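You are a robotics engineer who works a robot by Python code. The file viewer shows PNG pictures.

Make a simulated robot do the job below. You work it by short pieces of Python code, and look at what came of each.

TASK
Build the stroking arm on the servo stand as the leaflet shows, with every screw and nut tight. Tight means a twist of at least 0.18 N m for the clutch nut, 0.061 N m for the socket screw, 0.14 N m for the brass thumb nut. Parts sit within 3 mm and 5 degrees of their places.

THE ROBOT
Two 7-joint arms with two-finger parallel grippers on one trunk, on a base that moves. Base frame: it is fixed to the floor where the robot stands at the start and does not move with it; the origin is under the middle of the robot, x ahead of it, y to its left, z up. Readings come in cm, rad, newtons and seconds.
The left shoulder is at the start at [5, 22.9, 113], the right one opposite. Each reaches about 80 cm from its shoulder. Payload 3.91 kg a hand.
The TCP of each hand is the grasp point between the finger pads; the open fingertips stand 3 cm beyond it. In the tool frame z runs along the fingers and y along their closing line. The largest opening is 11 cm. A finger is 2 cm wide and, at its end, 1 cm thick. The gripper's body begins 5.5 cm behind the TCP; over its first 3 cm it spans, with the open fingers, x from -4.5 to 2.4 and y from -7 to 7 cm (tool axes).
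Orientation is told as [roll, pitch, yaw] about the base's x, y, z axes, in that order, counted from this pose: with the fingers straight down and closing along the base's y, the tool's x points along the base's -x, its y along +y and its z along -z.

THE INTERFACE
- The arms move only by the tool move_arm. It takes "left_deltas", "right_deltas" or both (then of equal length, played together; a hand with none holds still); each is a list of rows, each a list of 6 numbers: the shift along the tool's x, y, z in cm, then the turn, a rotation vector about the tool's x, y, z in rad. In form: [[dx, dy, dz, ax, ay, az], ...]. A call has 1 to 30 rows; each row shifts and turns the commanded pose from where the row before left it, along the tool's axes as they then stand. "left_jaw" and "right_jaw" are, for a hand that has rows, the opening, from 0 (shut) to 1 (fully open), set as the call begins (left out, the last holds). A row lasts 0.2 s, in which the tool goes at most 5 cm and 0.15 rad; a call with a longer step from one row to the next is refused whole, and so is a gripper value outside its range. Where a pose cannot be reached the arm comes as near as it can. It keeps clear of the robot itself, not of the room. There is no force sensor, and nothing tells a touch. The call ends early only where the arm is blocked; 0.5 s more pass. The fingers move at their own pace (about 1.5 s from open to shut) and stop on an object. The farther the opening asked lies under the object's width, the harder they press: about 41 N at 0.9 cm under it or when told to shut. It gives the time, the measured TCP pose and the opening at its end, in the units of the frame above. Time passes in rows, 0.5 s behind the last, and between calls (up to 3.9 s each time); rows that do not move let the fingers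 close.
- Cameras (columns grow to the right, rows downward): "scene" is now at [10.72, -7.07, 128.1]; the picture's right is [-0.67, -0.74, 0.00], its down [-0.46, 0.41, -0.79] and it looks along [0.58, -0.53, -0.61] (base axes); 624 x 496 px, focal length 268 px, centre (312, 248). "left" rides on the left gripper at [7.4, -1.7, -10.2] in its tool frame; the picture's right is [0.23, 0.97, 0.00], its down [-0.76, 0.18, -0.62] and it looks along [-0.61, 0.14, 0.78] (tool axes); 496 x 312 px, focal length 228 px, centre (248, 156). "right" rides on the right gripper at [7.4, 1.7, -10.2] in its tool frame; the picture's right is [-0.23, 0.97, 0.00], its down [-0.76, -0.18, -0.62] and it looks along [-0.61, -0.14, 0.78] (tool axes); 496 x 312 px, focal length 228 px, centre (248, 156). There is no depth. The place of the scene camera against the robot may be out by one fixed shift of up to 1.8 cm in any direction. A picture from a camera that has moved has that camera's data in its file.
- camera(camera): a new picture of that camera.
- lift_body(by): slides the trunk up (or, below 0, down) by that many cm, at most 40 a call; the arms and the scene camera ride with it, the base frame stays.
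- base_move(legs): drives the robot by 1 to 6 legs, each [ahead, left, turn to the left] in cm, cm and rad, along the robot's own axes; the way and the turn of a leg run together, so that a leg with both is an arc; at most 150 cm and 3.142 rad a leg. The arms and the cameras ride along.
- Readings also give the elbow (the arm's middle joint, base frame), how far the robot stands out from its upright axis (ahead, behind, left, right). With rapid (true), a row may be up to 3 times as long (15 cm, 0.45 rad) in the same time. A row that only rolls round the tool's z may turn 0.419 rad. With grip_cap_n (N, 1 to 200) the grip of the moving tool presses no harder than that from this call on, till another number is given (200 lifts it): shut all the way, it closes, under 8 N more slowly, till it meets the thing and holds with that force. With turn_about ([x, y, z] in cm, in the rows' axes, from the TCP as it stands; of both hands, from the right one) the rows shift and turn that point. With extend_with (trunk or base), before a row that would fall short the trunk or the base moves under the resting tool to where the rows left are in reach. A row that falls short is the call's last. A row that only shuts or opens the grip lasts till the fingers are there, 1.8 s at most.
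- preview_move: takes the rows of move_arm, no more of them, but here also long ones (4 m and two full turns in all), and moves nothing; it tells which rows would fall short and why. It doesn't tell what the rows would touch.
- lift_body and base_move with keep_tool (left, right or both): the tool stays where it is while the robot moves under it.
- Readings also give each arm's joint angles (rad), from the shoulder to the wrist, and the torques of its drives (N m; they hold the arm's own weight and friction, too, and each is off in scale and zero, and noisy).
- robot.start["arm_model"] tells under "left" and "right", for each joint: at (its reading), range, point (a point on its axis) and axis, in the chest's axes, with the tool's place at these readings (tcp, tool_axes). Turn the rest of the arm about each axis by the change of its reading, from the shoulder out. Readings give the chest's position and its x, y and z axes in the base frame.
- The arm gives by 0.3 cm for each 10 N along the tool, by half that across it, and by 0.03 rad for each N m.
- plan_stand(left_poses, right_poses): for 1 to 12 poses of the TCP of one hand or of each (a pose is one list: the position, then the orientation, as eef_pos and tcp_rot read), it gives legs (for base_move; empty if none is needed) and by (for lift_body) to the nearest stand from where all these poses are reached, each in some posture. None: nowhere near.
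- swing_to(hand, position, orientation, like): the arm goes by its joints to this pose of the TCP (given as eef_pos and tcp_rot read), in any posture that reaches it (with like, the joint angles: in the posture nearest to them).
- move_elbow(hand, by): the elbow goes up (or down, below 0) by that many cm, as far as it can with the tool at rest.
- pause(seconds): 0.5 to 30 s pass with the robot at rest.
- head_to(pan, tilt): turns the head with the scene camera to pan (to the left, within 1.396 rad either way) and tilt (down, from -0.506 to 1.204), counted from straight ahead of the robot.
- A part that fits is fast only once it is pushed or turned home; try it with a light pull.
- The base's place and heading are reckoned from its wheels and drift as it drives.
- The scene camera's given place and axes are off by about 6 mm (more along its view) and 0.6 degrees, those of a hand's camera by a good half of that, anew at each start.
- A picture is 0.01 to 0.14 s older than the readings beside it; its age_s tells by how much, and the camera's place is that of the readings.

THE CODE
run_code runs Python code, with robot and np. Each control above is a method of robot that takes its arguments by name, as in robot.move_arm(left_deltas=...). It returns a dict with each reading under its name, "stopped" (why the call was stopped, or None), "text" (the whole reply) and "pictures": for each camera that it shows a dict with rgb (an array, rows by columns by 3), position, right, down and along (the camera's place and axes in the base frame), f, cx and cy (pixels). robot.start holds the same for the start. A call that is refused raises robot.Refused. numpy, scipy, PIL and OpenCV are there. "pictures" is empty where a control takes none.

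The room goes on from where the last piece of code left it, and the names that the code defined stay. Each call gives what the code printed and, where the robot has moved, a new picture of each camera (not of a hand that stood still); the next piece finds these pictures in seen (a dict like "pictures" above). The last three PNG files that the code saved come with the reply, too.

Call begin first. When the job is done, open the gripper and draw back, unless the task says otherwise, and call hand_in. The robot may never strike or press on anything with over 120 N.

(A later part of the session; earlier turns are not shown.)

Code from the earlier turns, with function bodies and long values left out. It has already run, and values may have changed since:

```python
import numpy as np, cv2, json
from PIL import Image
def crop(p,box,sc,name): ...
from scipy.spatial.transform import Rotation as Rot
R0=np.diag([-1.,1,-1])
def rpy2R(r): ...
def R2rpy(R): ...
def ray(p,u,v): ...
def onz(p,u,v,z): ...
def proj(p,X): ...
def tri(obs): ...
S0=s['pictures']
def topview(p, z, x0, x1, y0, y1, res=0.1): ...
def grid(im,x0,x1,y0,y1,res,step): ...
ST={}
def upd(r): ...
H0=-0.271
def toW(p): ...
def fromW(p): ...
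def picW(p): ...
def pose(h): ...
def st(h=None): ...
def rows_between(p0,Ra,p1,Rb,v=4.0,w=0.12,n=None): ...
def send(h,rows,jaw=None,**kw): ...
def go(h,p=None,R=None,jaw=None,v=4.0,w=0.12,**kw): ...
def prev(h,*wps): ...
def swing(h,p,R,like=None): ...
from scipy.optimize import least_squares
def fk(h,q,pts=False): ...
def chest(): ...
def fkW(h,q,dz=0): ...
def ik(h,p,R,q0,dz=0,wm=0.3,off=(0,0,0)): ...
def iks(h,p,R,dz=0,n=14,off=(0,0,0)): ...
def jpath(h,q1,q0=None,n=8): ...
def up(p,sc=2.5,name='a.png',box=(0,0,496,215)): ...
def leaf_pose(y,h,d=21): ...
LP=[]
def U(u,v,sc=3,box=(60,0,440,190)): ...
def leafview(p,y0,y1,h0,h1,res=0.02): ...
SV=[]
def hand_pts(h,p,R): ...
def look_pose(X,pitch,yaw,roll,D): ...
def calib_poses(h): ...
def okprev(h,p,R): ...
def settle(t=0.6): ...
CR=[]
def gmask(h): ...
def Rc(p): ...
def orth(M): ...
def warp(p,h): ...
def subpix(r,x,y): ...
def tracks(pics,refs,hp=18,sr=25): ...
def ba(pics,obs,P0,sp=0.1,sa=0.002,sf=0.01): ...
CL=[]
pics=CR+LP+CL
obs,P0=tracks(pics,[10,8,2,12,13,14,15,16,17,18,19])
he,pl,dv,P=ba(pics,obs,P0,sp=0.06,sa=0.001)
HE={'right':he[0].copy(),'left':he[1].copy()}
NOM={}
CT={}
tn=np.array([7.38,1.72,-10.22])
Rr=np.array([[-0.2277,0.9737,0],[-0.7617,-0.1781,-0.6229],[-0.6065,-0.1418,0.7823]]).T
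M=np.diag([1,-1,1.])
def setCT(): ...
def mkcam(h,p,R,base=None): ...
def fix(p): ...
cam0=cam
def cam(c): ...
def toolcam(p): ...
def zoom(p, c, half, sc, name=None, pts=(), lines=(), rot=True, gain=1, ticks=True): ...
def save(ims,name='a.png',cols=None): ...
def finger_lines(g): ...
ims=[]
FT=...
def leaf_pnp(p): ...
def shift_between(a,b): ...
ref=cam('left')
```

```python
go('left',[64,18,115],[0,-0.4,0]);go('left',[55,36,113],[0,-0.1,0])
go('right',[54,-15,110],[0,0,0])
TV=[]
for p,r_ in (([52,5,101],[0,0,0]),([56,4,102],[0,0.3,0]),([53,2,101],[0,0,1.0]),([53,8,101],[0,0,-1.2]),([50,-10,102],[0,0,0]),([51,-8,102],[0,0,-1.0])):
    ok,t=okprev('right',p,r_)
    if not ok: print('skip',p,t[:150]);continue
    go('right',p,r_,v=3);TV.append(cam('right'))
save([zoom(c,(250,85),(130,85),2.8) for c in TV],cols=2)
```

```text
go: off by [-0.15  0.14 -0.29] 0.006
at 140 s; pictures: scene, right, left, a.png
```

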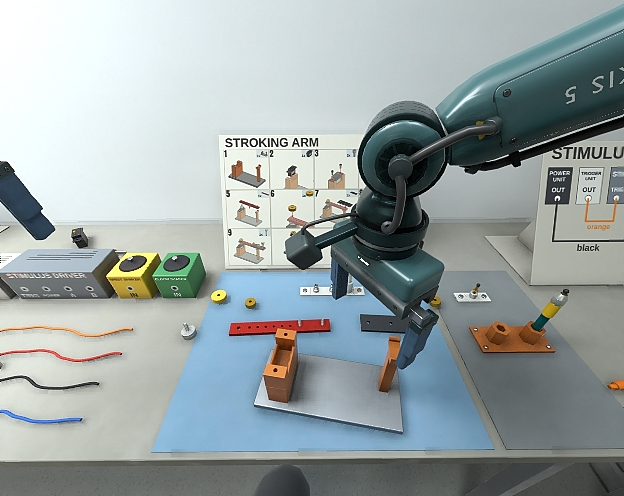

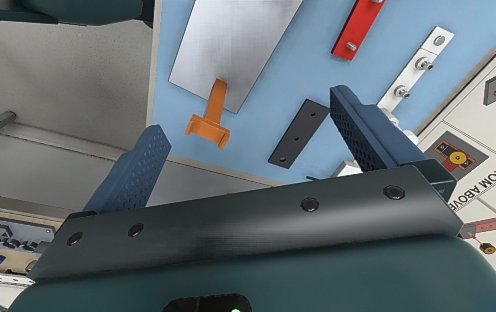

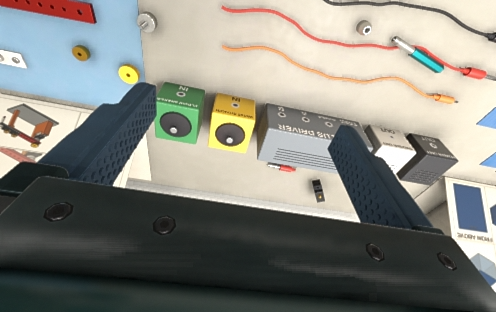

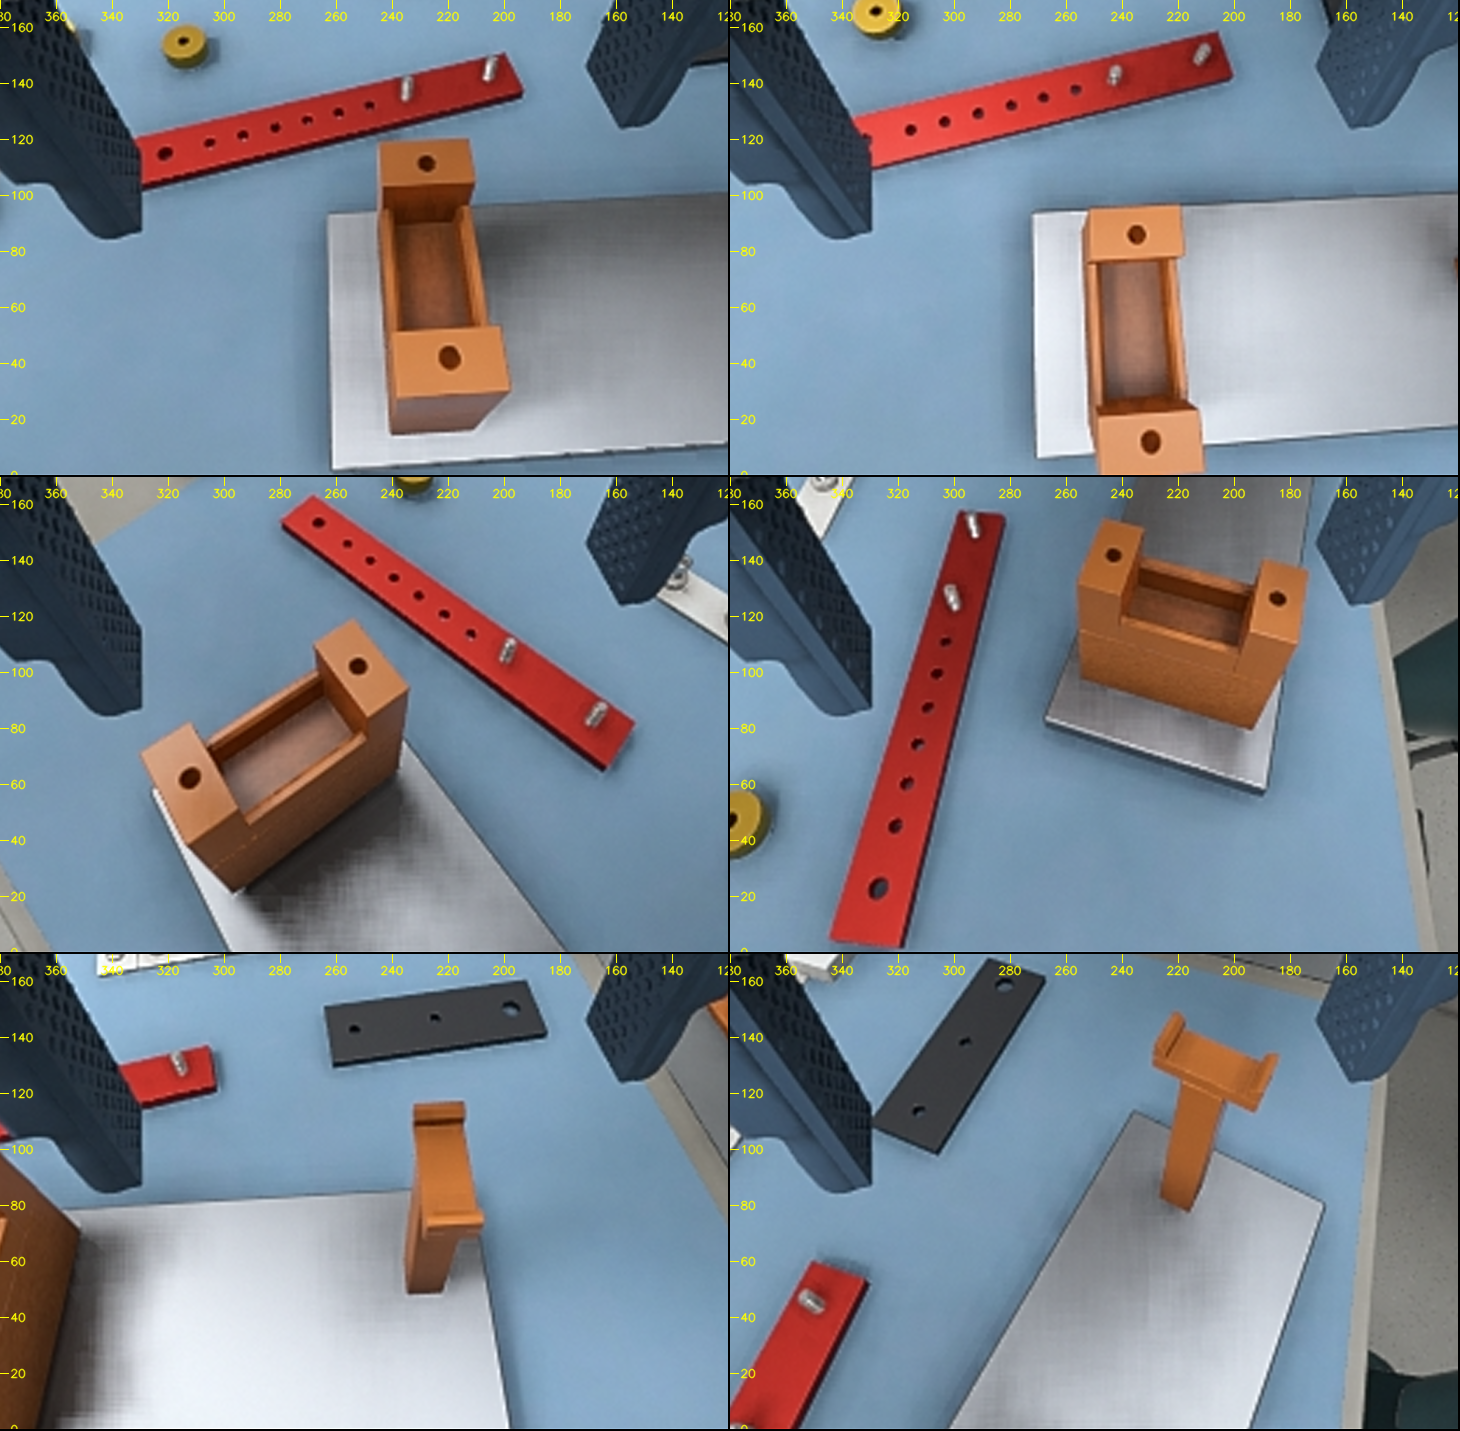

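```python
def tl(i,x,y):
    x-=730*(i%2);y-=478*(i//2);return (TV[i],250-(x-364)/2.8,85-(y-238)/2.8)
FE={'F':[(0,427,163),(1,1137,234),(2,358,666),(3,1113,555)],
'N':[(0,449,357),(1,1151,441),(2,190,777),(3,1278,598)],
'topFL':[(0,380,142),(1,1089,209),(2,316,645),(3,1084,585)],
'topFR':[(0,468,139),(1,1180,206),(2,354,619),(3,1102,520)],
'topFRin':[(0,474,183),(1,1185,256),(2,409,688),(3,1144,527)],
'topNL':[(0,396,396),(2,190,844),(3,1300,642)],
'topNR':[(0,511,390),(2,240,818),(3,1309,571)],
'topNRin':[(0,501,326),(2,241,796),(3,1263,563)],
'topNLin':[(0,390,332),(1,1096,413),(2,192,723),(3,1254,634)],
'plateFL':[(0,328,214),(1,1033,212),(3,1046,717)],
'plateNL':[(0,332,469),(1,1037,457),(3,1266,790)],
'plateFR':[(5,1135,1111)],
'footNL':[(0,392,434),(3,1253,728)],
'redbig':[(0,165,153),(2,319,523),(3,878,888)],
'red1':[(0,210,142),(1,910,130),(2,347,543),(3,895,826)],
'red6':[(0,369,105),(1,1076,89),(2,471,634),(3,946,641)],
'blk1':[(4,354,1029),(5,918,1111)],'blk2':[(4,435,1018),(5,965,1042)],'blk3':[(4,511,1009),(5,1005,985)],
'postFRtop':[(4,464,1102),(5,1178,1013)],'postNRtop':[(4,484,1219),(5,1278,1056)],
}
XX={}
for k,L in FE.items():
    if len(L)>1: XX[k],e=tri([tl(*a) for a in L]);print(k,XX[k].round(2),np.abs(e).max())
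d=XX['F']-XX['N'];print(np.linalg.norm(d),np.arctan2(d[1],d[0]))
```

```text
F [53.35  3.06 93.82] 0.8
N [47.95  4.   93.86] 1.3
topFL [53.94  4.41 93.87] 8.0
topFR [53.45  2.61 95.87] 7.9
topFRin [52.74  1.71 94.  ] 12.4
topNL [47.14  4.36 91.35] 14.9
topNR [47.35  2.53 93.55] 13.0
topNRin [48.45  2.58 93.85] 2.6
topNLin [48.85  5.31 93.68] 2.4
plateFL [55.46  6.15 86.69] 0.4
plateNL [46.87  7.63 86.54] 0.2
footNL [47.36  5.49 86.89] 0.2
redbig [60.13 12.69 86.09] 0.7
red1 [60.18 10.72 86.2 ] 0.6
red6 [60.53  3.24 86.17] 0.6
blk1 [ 61.3  -11.29  86.37] 0.0
blk2 [ 61.05 -15.45  86.33] 0.1
blk3 [ 60.71 -19.43  86.34] 0.1
postFRtop [ 50.46 -12.26  97.22] 0.4
postNRtop [ 47.4  -11.77  97.11] 0.1
5.47918641773619 -0.17345881941129412
at 140 s; pictures: none, as the robot has not moved
```

```python
from scipy.ndimage import map_coordinates, gaussian_filter
def Rz(a): return Rot.from_euler('z',a).as_matrix()
def seg(a,b,n=8,m=0.12):
    a=np.array(a,float);b=np.array(b,float);t=np.linspace(m,1-m,n)[:,None];return np.hstack([a+(b-a)*t,np.tile((b-a)/np.linalg.norm(b-a),(n,1))])
def circ(c,r,n=12,a0=0,a1=2*np.pi):
    t=np.linspace(a0,a1,n,endpoint=False);z=0*t
    return np.hstack([np.array(c)+r*np.stack([np.cos(t),np.sin(t),z],1),np.stack([-np.sin(t),np.cos(t),z],1)])
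def rect(a0,a1,b0,b1,z,n=6):
    c=[[a0,b0,z],[a1,b0,z],[a1,b1,z],[a0,b1,z]];return np.vstack([seg(c[i],c[(i+1)%4],n) for i in range(4)])
def xf(E,t,R): return np.hstack([E[:,:3]@R.T+t,E[:,3:]@R.T])
def find_edges(p,E,sr=2.5,th=6,mask=None):
    if '_s' not in p: p['_s']=gaussian_filter(np.sqrt(p['rgb'].astype(float))*16,(0.5,0.5,0))
    uv=proj(p,E[:,:3]);t=proj(p,E[:,:3]+0.01*E[:,3:])-uv;t/=np.linalg.norm(t,axis=1)[:,None]+1e-12;nr=np.stack([-t[:,1],t[:,0]],1)
    ds=np.arange(-sr-0.5,sr+0.51,0.25);pr=0
    for k in(-0.6,0,0.6):
        q=uv[:,None]+nr[:,None]*ds[None,:,None]+k*t[:,None]
        pr=pr+np.stack([map_coordinates(p['_s'][...,c],[q[...,1],q[...,0]],order=1,mode='nearest') for c in range(3)],-1)/3
    g=np.linalg.norm(pr[:,4:]-pr[:,:-4],axis=2);dd=ds[2:-2]
    i=(g*np.exp(-0.5*(dd/(1.2*sr))**2)).argmax(1);r=np.arange(len(E))
    for _ in range(2):
        ii=np.clip(i,1,len(dd)-2);i=ii+np.stack([g[r,ii-1],g[r,ii],g[r,ii+1]],1).argmax(1)-1
    ok=(i>0)&(i<len(dd)-1)&(g[r,i]>th)&(uv[:,0]>3)&(uv[:,1]>3)&(uv[:,0]<p['rgb'].shape[1]-4)&(uv[:,1]<p['rgb'].shape[0]-4)
    i=np.clip(i,1,len(dd)-2);a,b,c=g[r,i-1],g[r,i],g[r,i+1];o=dd[i]+0.25*np.clip(0.5*(a-c)/(a-2*b+c-1e-9),-1,1)
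    if mask is not None: ok&=mask[np.clip(uv[:,1],0,311).astype(int),np.clip(uv[:,0],0,495).astype(int)]>0
    return uv+nr*o[:,None],nr,ok
def moved(p,d):
    return mkcam(p['cam'],p['tcp']+d[:3],Rot.from_rotvec(d[3:6]).as_matrix()@p['R'],p)
def fit(pics,model,x0,sx=None,srs=(3,2,1.5,1.2),free=True,sp=0.05,sa=0.001,masks=None,th=6,quiet=False):
    # model(x,pic)-> edge samples in W
    x0=np.array(x0,float);nx=len(x0);n=len(pics);sx=np.ones(nx)*10 if sx is None else np.array(sx,float)
    x=np.r_[x0,np.zeros(6*n*free)]
    cams=lambda x:[moved(p,x[nx+6*i:nx+6*i+6]) if free else p for i,p in enumerate(pics)]
    for p in pics:
        if '_s' not in p: p['_s']=gaussian_filter(np.sqrt(p['rgb'].astype(float))*16,(0.5,0.5,0))
    for sr in srs:
        O=[find_edges(c,model(x[:nx],c),sr,th,None if masks is None else masks[i]) for i,c in enumerate(cams(x))]
        def res(x): return np.concatenate([((proj(c,model(x[:nx],c)[:,:3])-o)*nr).sum(1)[ok] for c,(o,nr,ok) in zip(cams(x),O)])
        pri=lambda x:np.r_[(x[:nx]-x0)/sx,(x[nx:].reshape(-1,6)/np.r_[[sp]*3,[sa]*3]).ravel()]
        for it in range(3):
            r0=res(x);w=1/np.sqrt(1+(r0/(0.3*sr))**2)/0.4
            F=lambda x:np.r_[res(x)*w,pri(x)];f0=np.r_[r0*w,pri(x)]
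            if it==0: J0=np.stack([(res(x+1e-5*np.eye(1,len(x),i)[0])-r0)/1e-5 for i in range(len(x))],1)
            J=np.vstack([J0*w[:,None],np.diag(1/np.r_[sx,np.tile(np.r_[[sp]*3,[sa]*3],n*free)])])
            x=x-np.linalg.lstsq(J,f0,rcond=None)[0]
    r0=res(x);sd=np.sqrt(np.diag(np.linalg.inv(J.T@J)))
    if not quiet: print('fit',x[:nx].round(3),'sd',sd[:nx].round(3),'n',len(r0),'med',np.median(abs(r0)).round(2))
    return x[:nx],cams(x)
def cradle(x,p=None):
    X,Y,Z,ya,hole,ai,ao,bw,rh,pz,pa0,pa1,pb0,pb1=x
    E=[rect(ai,ao,-bw,bw,0),rect(-ao,-ai,-bw,bw,0),circ([hole,0,0],rh),circ([-hole,0,0],rh),rect(pa0,pa1,pb0,pb1,pz,14)]
    return xf(np.vstack(E),[X,Y,Z],Rz(ya))
x0=[50.65,3.53,93.84,-0.173,2.75,2.02,3.5,1.4,0.28,-7.2,-4.4,4.3,-16.8,3.4]
xs,cs=fit(TV,cradle,x0,masks=[gmask('right')]*6)
def ov(p,E,c,half,sc,**k):
    im=zoom(p,c,half,sc,**k);hw,hh=(half,half) if np.isscalar(half) else half
    sg=-1 if p['cam']!='scene' else 1
    for u in proj(p,E[:,:3]):
        q=(u-c)*sg*sc+[im.shape[1]/2,im.shape[0]/2]
        if abs(q).max()<5000: cv2.circle(im,(int(q[0]*16),int(q[1]*16)),20,(0,255,0),-1,cv2.LINE_AA,4)
    return im
save([ov(c,cradle(xs),proj(c,xs[:3]-[0,0,1.5]),60,5.5) for c in cs[:4]],cols=2)
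```

```text
fit [ 50.635   3.552  93.743  -0.169   2.745   2.055   3.569   1.434   0.26   -7.221  -4.381   4.368 -17.367   3.446] sd [0.022 0.022 0.052 0.001 0.008 0.007 0.011 0.005 0.003 0.033 0.015 0.017 0.047 0.013] n 547 med 0.17
at 140 s; pictures: a.png
```

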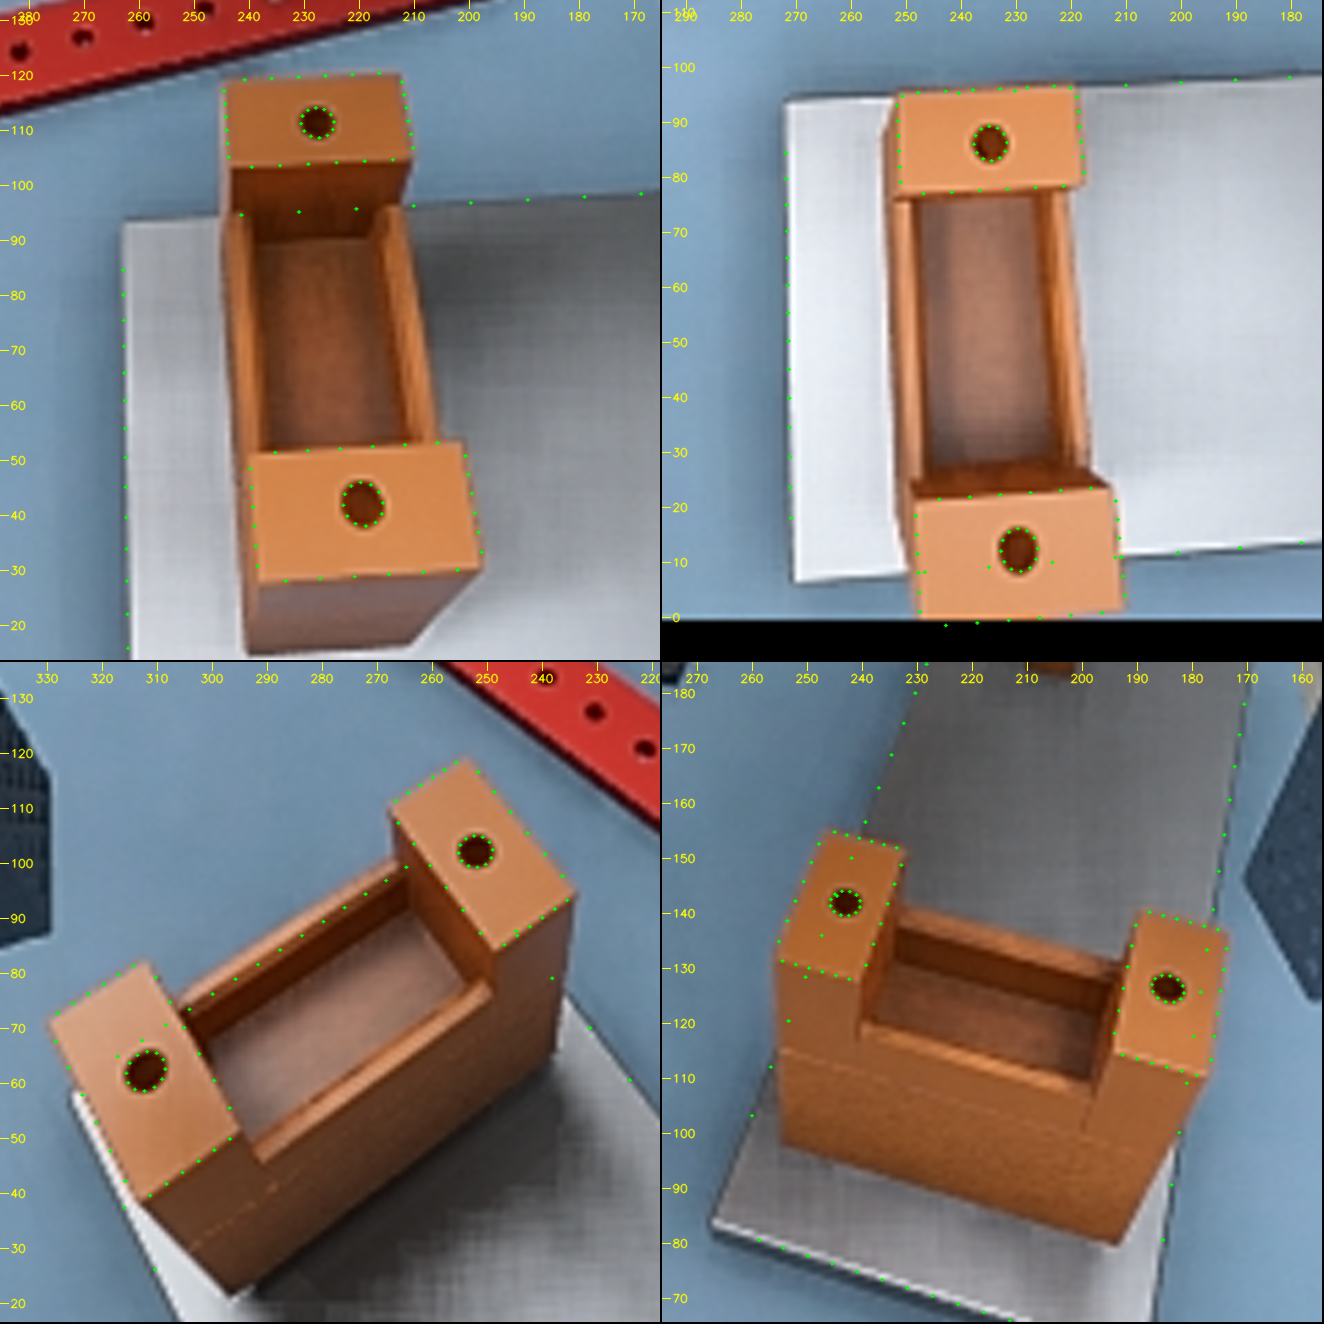

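```python
def cradle2(x,p=None):
    wz,wi,fz,pa,pb,pz,pw,pl=x
    E=[seg([-2,s_*w,wz],[2,s_*w,wz],10) for s_ in(1,-1) for w in(wi,1.434)]
    E+=[seg([2.055,-0.8,fz],[2.055,0.8,fz],8)] if p['along'][0]>0.3 else [seg([0,0,50],[1,0,50],8)]
    E+=[rect(pa-pl,pa+pl,pb-pw,pb+pw,pz,5)]
    return xf(np.vstack(E),xs[:3],Rz(xs[3]))
print(Rz(xs[3]).T@(XX['postFRtop']-xs[:3]),Rz(xs[3]).T@(XX['postNRtop']-xs[:3]))
x2,_=fit(cs,cradle2,[-1.7,1.07,-2.9,1.0,-15.0,3.4,0.6,1.55],free=False,srs=(2,1.5,1))
save([ov(c,cradle2(x2,c),proj(c,xs[:3]-[0,0,1.5] if i<4 else XX['postFRtop']),50,4.5) for i,c in enumerate(cs)],cols=3)
A=cam('scene');B=cam('left')
print(tri([(A,80,238),(B,318,190)]),onz(B,318,190,87.5))
save([zoom(A,(80,238),25,12),zoom(B,(310,185),40,8)],'b.png')
```

```text
[  2.492 -15.615   3.48 ] [ -0.61  -15.653   3.368]
fit [ -1.726   1.061  -2.993   0.963 -15.024   3.295   0.534   1.644] sd [0.01  0.007 0.029 0.007 0.029 0.022 0.025 0.006] n 235 med 0.22
(array([85.554, 58.944, 89.023]), [array([-0.4,  0.8]), array([-0.4,  0.8])]) [87.017 60.046 87.5  ]
at 140 s; pictures: a.png, b.png
```

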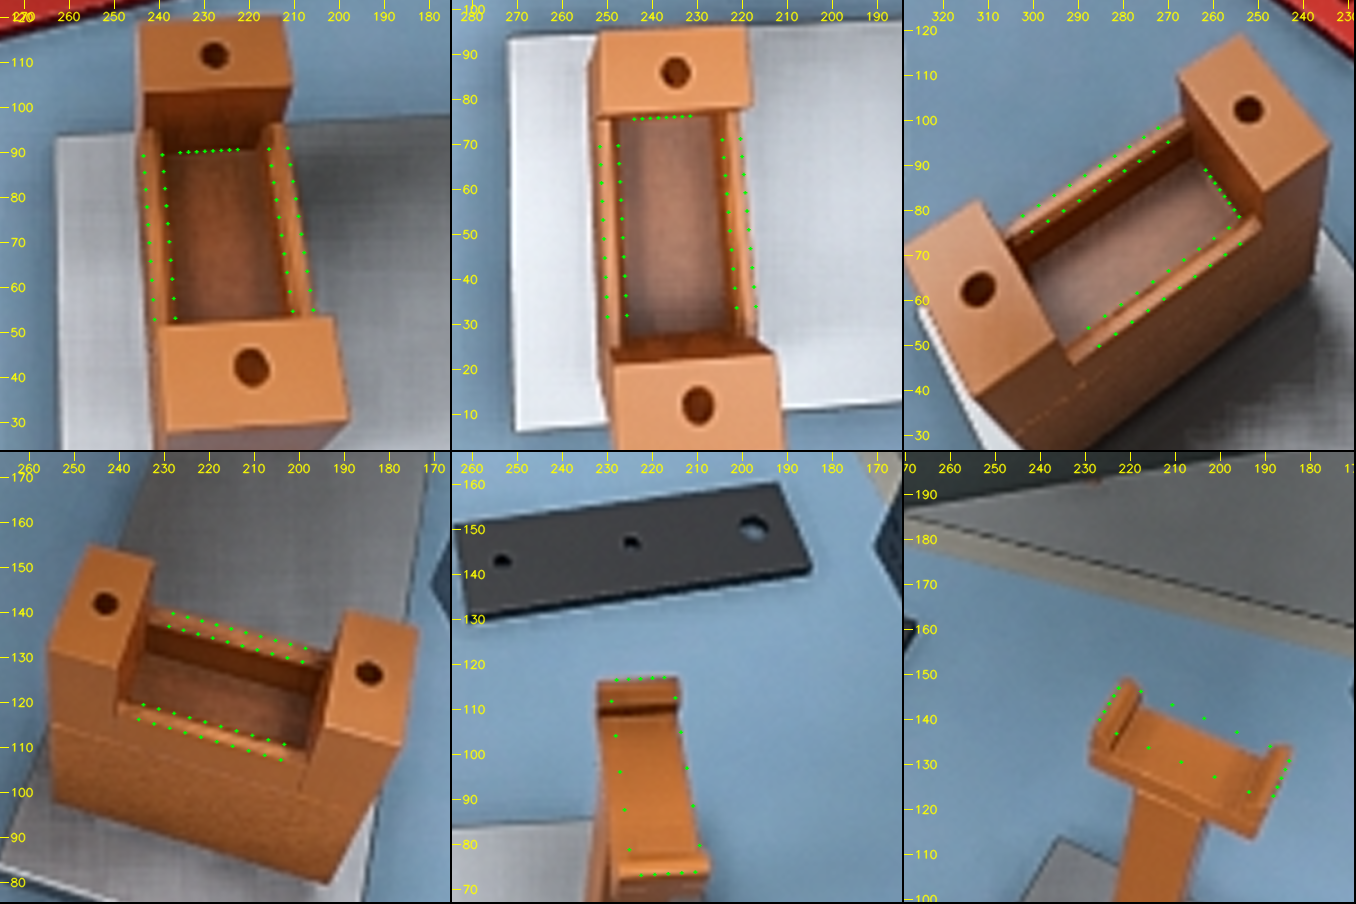

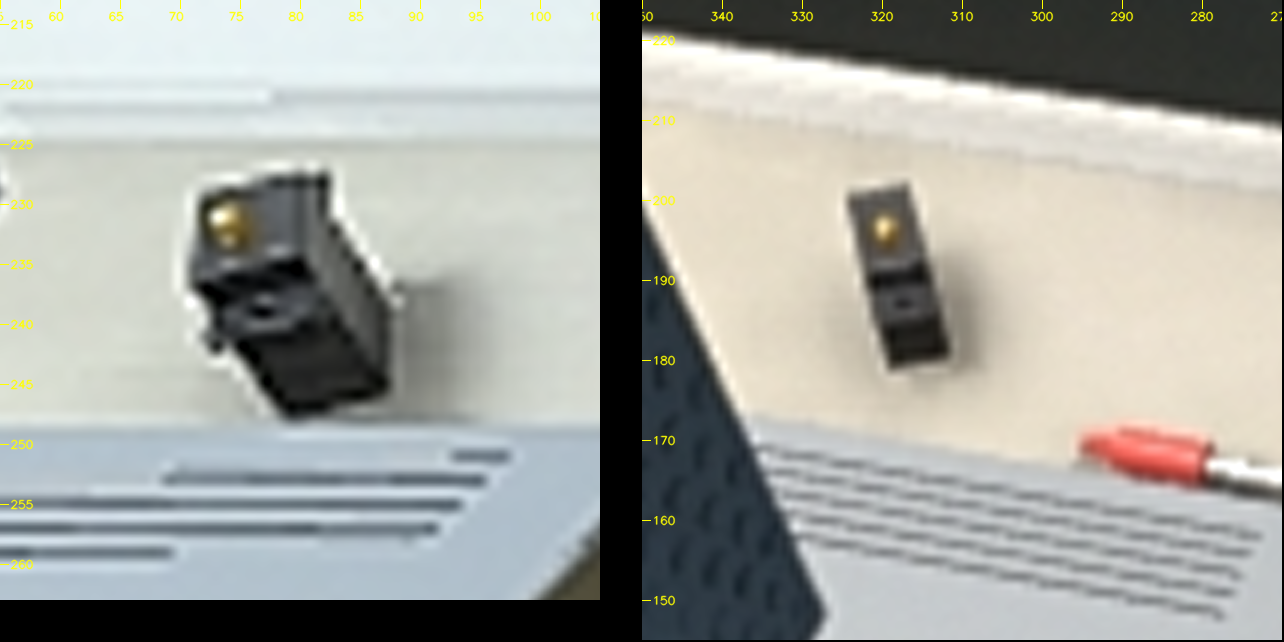

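```python
print('wall',onz(B,318,209,85.7),onz(A,80,225,85.7))
go('right',[50,-14,110],[0,0,-0.5]);go('right',[52,-30,112],[0,-0.1,0])
go('left',[48,28,112],[0,0,-2.0])
B=cam('left');up(B,2.5,'a.png');st()
print(robot.plan_stand(left_poses=[list(map(float,fromW([87,60,91])))+[0,0,0.6+H0]])['text'])
```

```text
wall [97.126 65.121 85.7  ] [97.304 68.718 85.7  ]
left pos [ 47.81  27.91 112.02] rpy [-0.002  0.001 -2.001] gap 11.0 q [2.45, 1.19, -1.887, 2.159, 2.119, -1.817, -1.016] elb [ 30.  51. 123.]
right pos [ 52.1  -29.82 112.03] rpy [-0.006 -0.094 -0.003] gap 10.99 q [2.569, 1.166, -2.08, 2.072, -1.127, 1.716, -2.29] elb [ 30. -51. 124.]
t 146.7 chest [ 16.68   0.   112.93]
legs: [[7.5, 37.5, 0.0], [0.0, 0.0, -0.262]]
by: 0.0
at 147 s; pictures: scene, right, left, a.png
```

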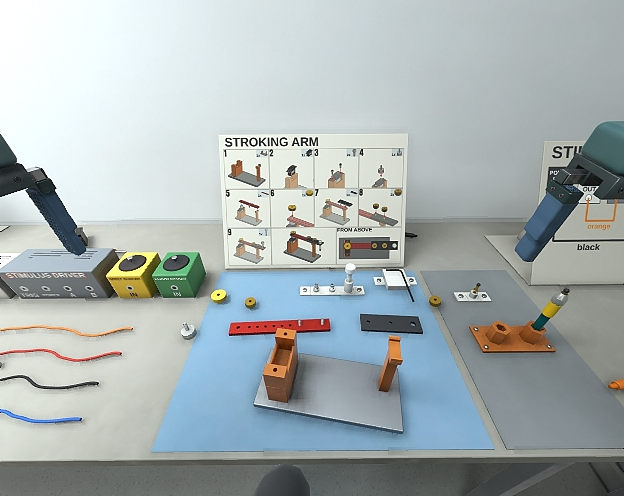

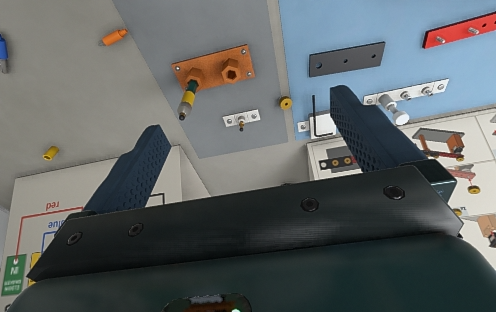

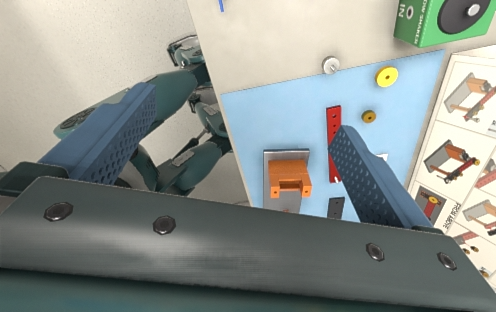

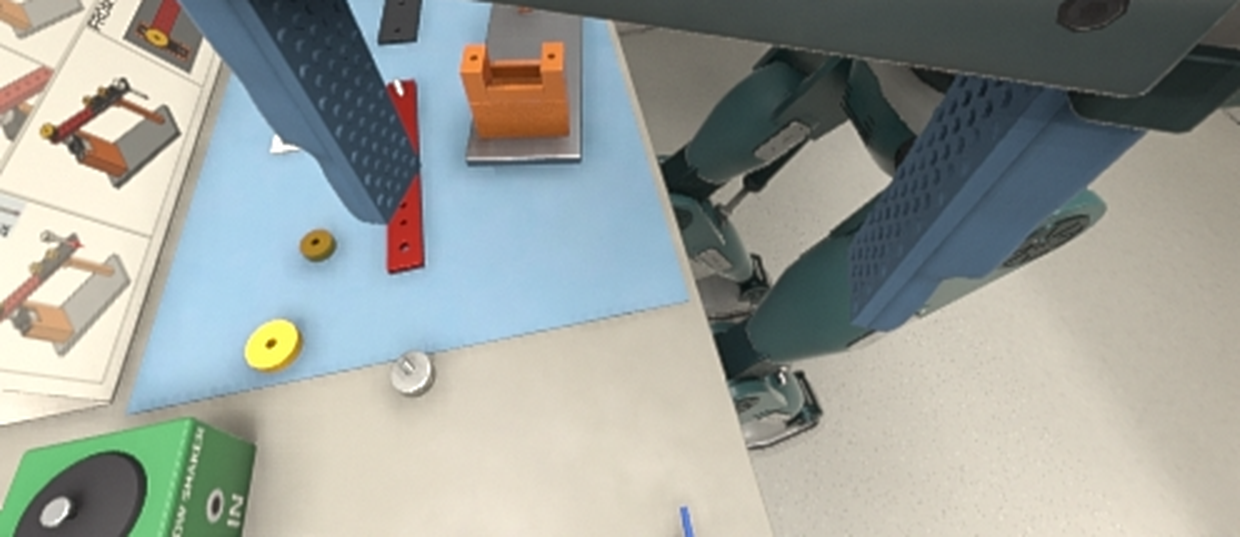

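```python
go('left',[52,26,112],[0,0,0])
upd(robot.base_move(legs=[[0,36,0],[7,0,0]]));st()
go('left',[78,58,106],[0,-0.1,0.2],v=3)
B=cam('left');up(B,2.5,'a.png');st('left');SB=[B]
```

```text
left pos [ 58.66  62.   112.08] rpy [-0.001 -0.004  0.002] gap 11.0 q [2.569, 1.014, -2.129, 2.03, 2.143, -1.656, 0.895] elb [ 38.  84. 127.]
right pos [ 58.75   6.23 111.92] rpy [-0.006 -0.094 -0.001] gap 10.99 q [2.567, 1.168, -2.082, 2.073, -1.129, 1.714, -2.29] elb [ 37. -15. 124.]
t 155.2 chest [ 23.29  35.77 112.88]
go: off by [ 0.02 -0.24 -0.21] 0.006
left pos [ 78.02  57.76 105.79] rpy [-0.002 -0.1    0.195] gap 11.0 q [2.159, 0.569, -2.142, 1.389, 2.021, -1.395, 0.85] elb [ 51.  74. 127.]
t 157.1 chest [ 23.28  35.77 112.89]
at 157 s; pictures: scene, right, left, a.png
```

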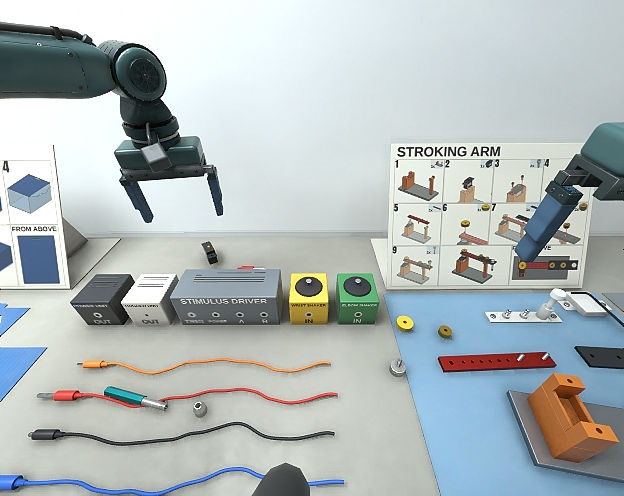

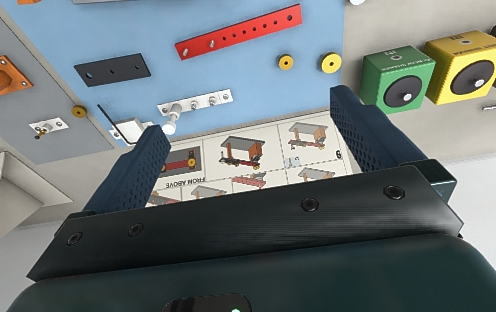

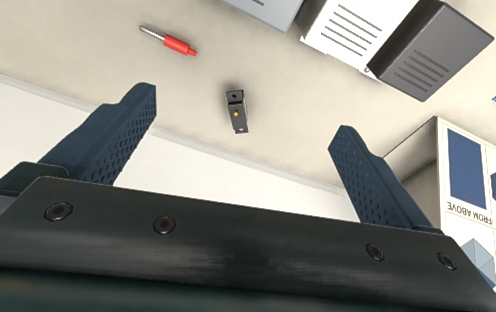

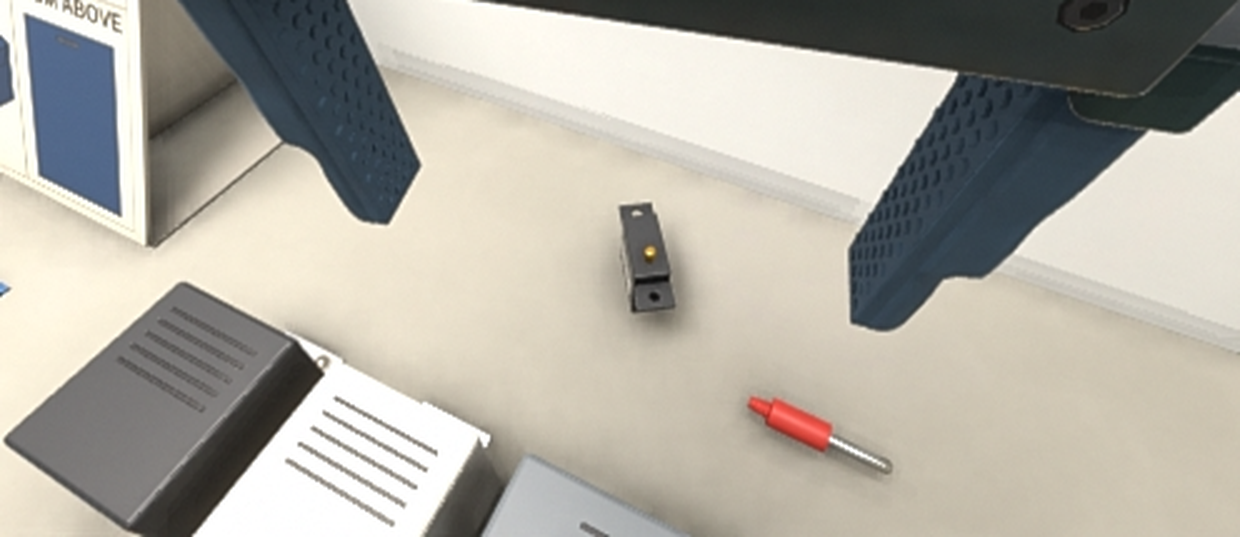

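```python
print(onz(B,236,114,90.3),onz(B,234.5,96.5,88.8),onz(B,241,130,88.8))
for p,r_ in (([84,58.5,97],[0,-0.1,0.55]),([84,61,97],[0,-0.2,-0.4]),([84.5,58,97],[0,-0.15,1.3])):
    ok,t=okprev('left',p,r_)
    if not ok: print('skip',p,t[:150]);continue
    go('left',p,r_,v=3);SB.append(cam('left'))
save([zoom(c,proj(c,[87,60,88.5]).round(),40,8,gain=1.4) for c in SB],cols=2)
```

```text
[86.354 59.526 90.3  ] [84.987 58.677 88.8  ] [89.516 61.482 88.8  ]
at 164 s; pictures: scene, left, a.png
```

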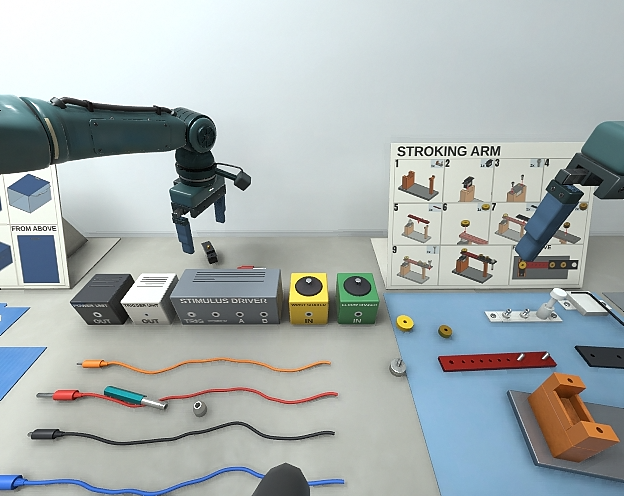

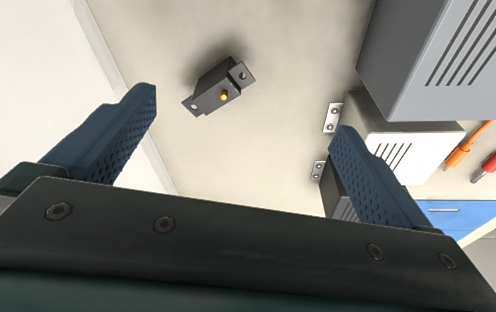

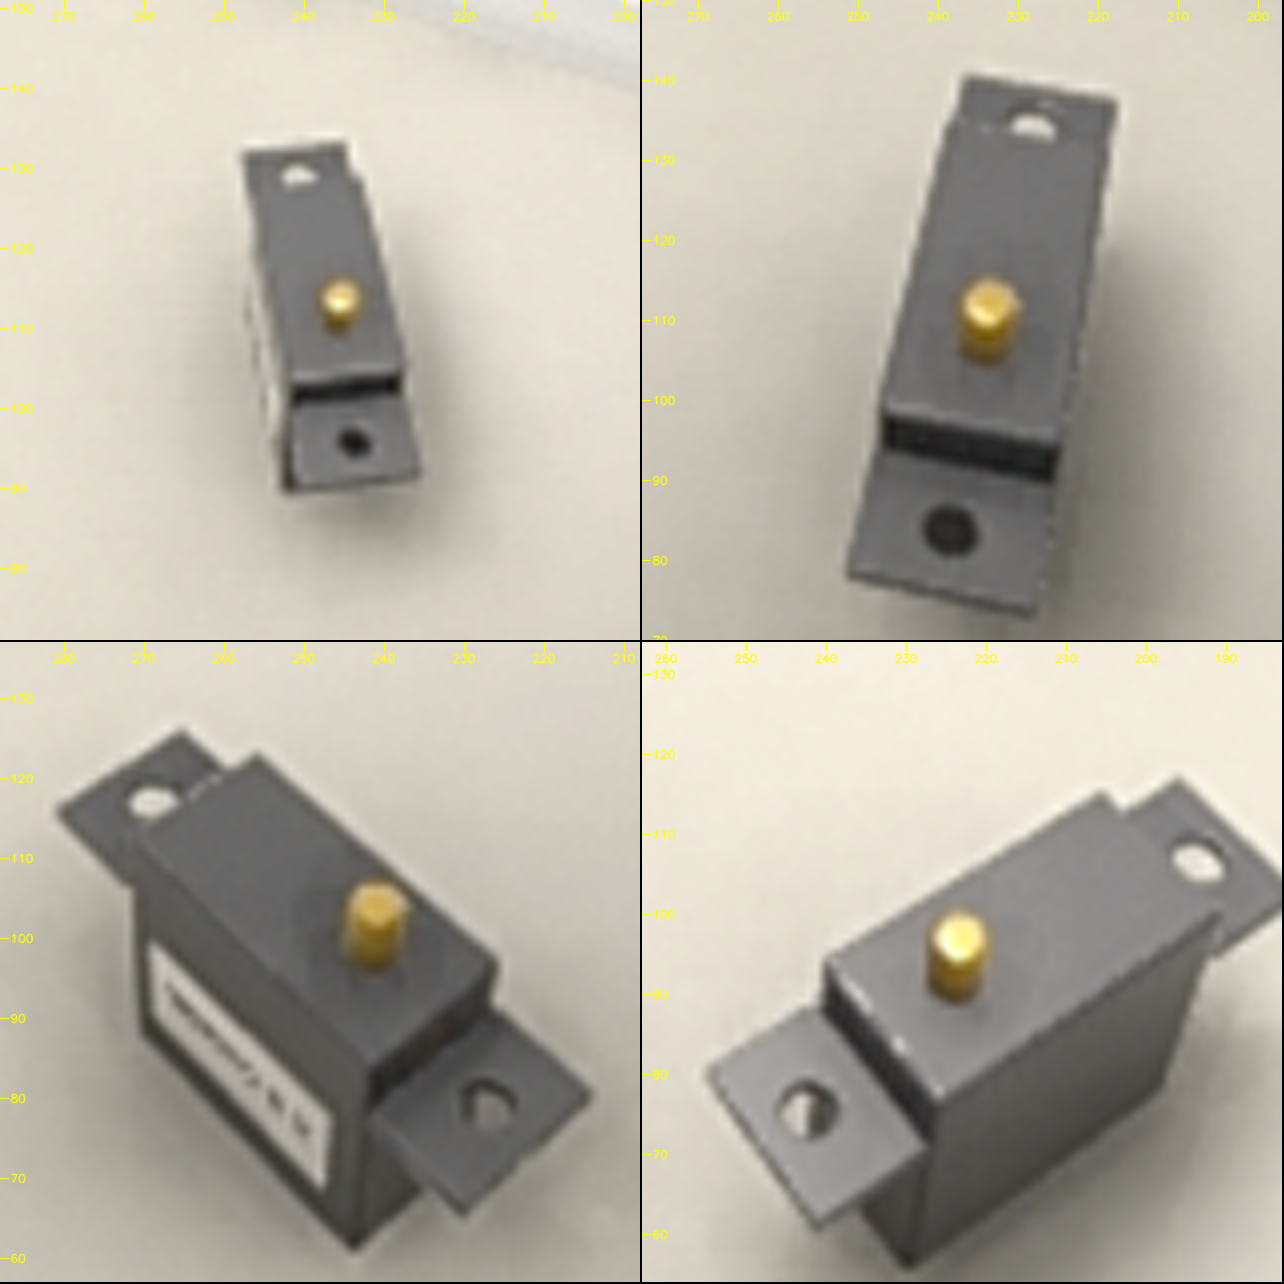

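```python
for k,L in dict(hN=[(234,96),(238.5,83.6),(227,79),(242.3,75.6)],hF=[None,None,(268.7,117),(193.5,106.5)],sp=[(235.5,113.8),(233.6,111.8),(241,103.8),(223.4,97)],
  topc=[(242,104),(246.8,99.5),(242,84.5),(240.3,93.6)],bot=[None,None,(243.8,61),None]).items():
    o=[(SB[i],*a) for i,a in enumerate(L) if a]
    if len(o)>1: print(k,tri(o))
def servo_local(d,vis=None):
    tz,bl,bw,fl,fw,hole,rh,sa,sz,sr,bz=d
    E=[rect(-bl,bl,-bw,bw,tz,8),seg([fl,-fw,0],[fl,fw,0],6),seg([-fl,-fw,0],[-fl,fw,0],6),circ([hole,0,0],rh),circ([-hole,0,0],rh),circ([sa,0,sz],sr,10)]
    E+=[seg([s1*(bl+0.4),s2*fw,0],[s1*fl,s2*fw,0],4) for s1 in(1,-1) for s2 in(1,-1)]
    return np.vstack(E)
def servo_m(x,p):
    E=servo_local(x[4:]);bz=x[14];bl,bw=x[5:7]
    c=Rz(x[3]).T@(p['position']-x[:3]);s_=np.sign(c[1])
    E=np.vstack([E,seg([-bl,s_*bw,bz],[bl,s_*bw,bz],10) if abs(c[1])>4 else seg([0,0,50],[1,0,50],10)])
    return xf(E,x[:3],Rz(x[3]))
xv,cv_=fit(SB,servo_m,[87.2,60.05,88.85,0.555+np.pi,0.75,2.0,1.0,3.4,0.95,2.75,0.26,1.0,1.4,0.29,-3.1],srs=(3,2,1.5,1))
save([ov(c,servo_m(xv,c),proj(c,[87,60,88.5]).round(),40,8,gain=1.4) for c in cv_],cols=2)
```

```text
hN (array([85.26 , 58.592, 88.17 ]), [array([-0.6, -0.5]), array([0.3, 0.6]), array([0.8, 0.5]), array([ 0.5, -0.1])])
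hF (array([89.901, 61.493, 88.065]), [array([0.4, 0.5]), array([ 0.5, -0.5])])
sp (array([86.749, 59.528, 89.685]), [array([-0.4, -0.2]), array([0.3, 0.5]), array([0.5, 0.3]), array([ 0.5, -0.6])])
topc (array([85.503, 59.827, 88.866]), [array([-0.7, -0.6]), array([0.5, 0.5]), array([0.6, 0.3]), array([0. , 0.1])])
fit [87.338 60.03  88.441  3.709  0.824  1.931  0.94   3.342  0.974  2.688  0.215  1.021  1.693  0.243 -2.813] sd [0.046 0.033 0.078 0.002 0.014 0.011 0.008 0.016 0.008 0.014 0.007 0.022 0.031 0.008 0.045] n 318 med 0.16
at 164 s; pictures: a.png
```

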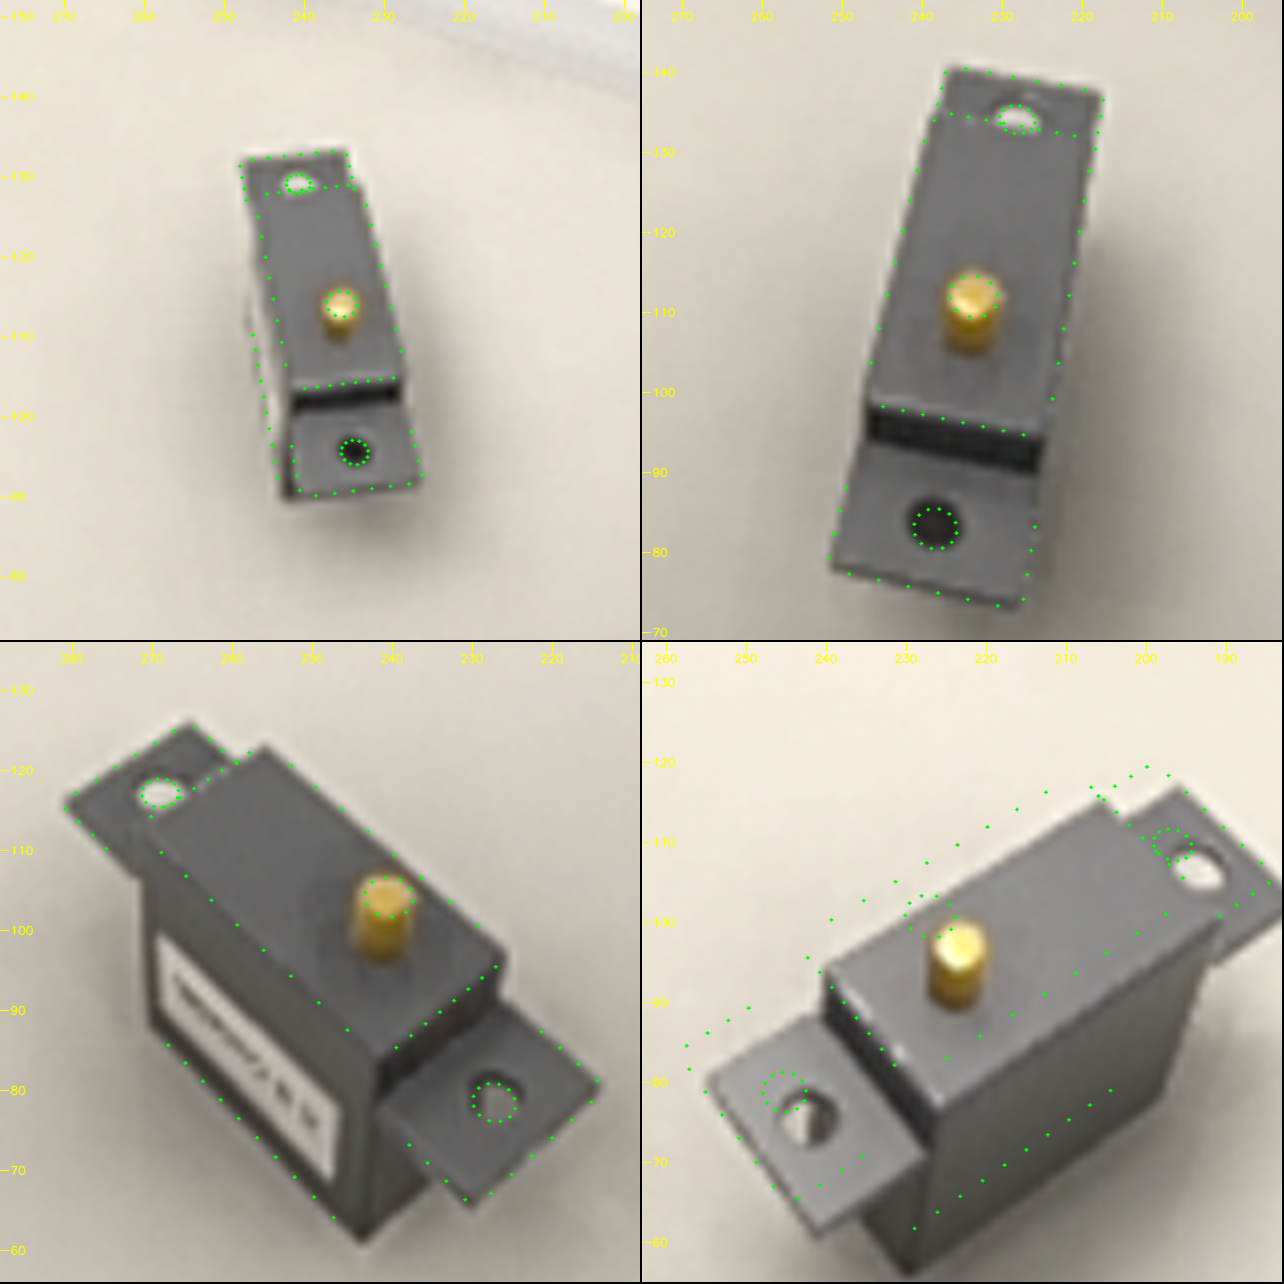

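```python
xv,cv_=fit(SB,servo_m,[87.58,60.04,88.15,0.56+np.pi,0.75,2.0,1.0,3.4,1.0,2.75,0.26,1.0,1.55,0.29,-2.9],srs=(2,1.5,1))
save([ov(c,servo_m(xv,c),proj(c,[87,60,88.5]).round(),40,6,gain=1.4) for c in cv_[1:]],cols=3)
print(tri([(SB[1],238.5,83.6),(SB[2],227,79),(SB[3],242.3,75.6)]))
```

```text
fit [87.606 60.053 88.016  3.707  0.877  1.984  0.95   3.431  1.006  2.726  0.243  0.999  1.697  0.25  -2.933] sd [0.047 0.033 0.078 0.002 0.013 0.011 0.007 0.016 0.007 0.014 0.006 0.022 0.032 0.007 0.038] n 380 med 0.16
(array([85.254, 58.558, 88.164]), [array([0. , 0.2]), array([0.4, 0.4]), array([ 0.5, -0.6])])
at 164 s; pictures: a.png
```

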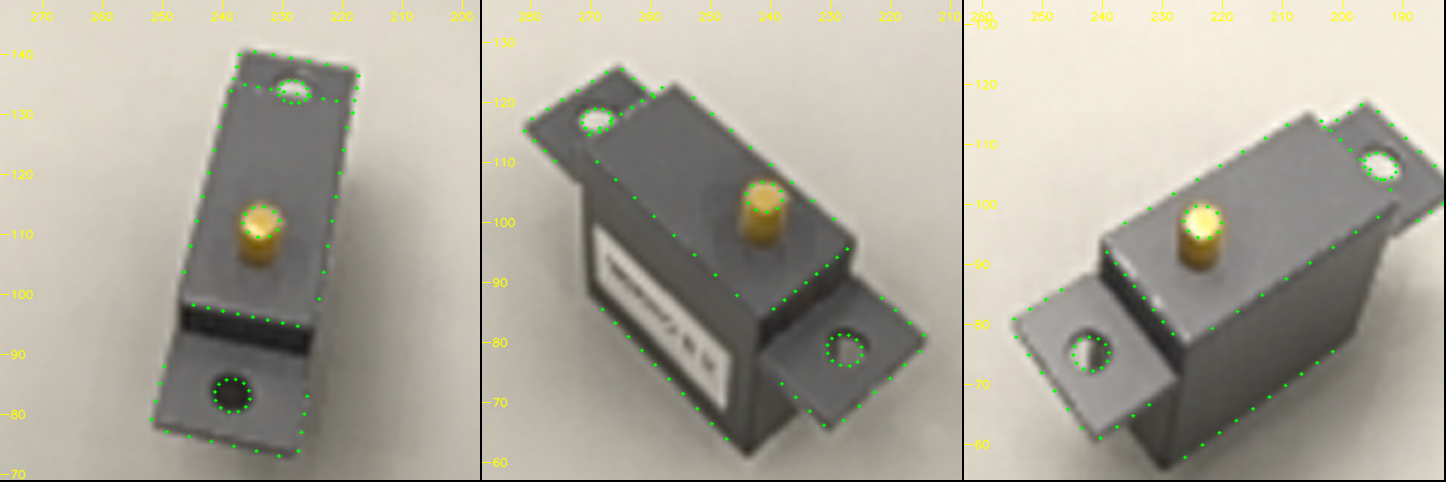

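```python
TIP=2.8
def tip2tcp(X,R,tip=TIP): return np.array(X,float)-R@[0,0,tip]
Rg=rpy2R([0,-0.12,0.565]);pg=tip2tcp([87.6,60.05,86.9],Rg);print(pg)
prev('left',(pg+[0,0,6],Rg),(pg,Rg))
go('left',pg+[0,0,6],Rg,jaw=0.4,v=3)
go('left',pg+[0,0,2.3],Rg,v=1.5)
B=cam('left');st('left')
xq,_=fit([B],lambda x,p:servo_m(np.r_[x,xv[4:]],p),xv[:4],sx=[.3,.3,.03,.02],free=False)
print('servo in tool',B['R'].T@(xq[:3]-B['tcp']))
save([ov(B,servo_m(np.r_[xq,xv[4:]],B),(240,110),70,6,gain=1.4)])
```

```text
[87.317 59.871 89.68 ]
every row is in reach
left pos [87.26 59.94 92.06] rpy [-0.001 -0.126  0.569] gap 4.45 q [1.731, 0.379, -2.061, 0.864, 1.864, -1.279, 0.995] elb [ 57.  68. 117.]
t 166.7 chest [ 23.29  35.9  112.99]
fit [87.61  60.029 88.019  3.709] sd [0.01  0.01  0.02  0.002] n 81 med 0.25
servo in tool [ 0.164 -0.251  4.058]
at 167 s; pictures: scene, left, a.png
```

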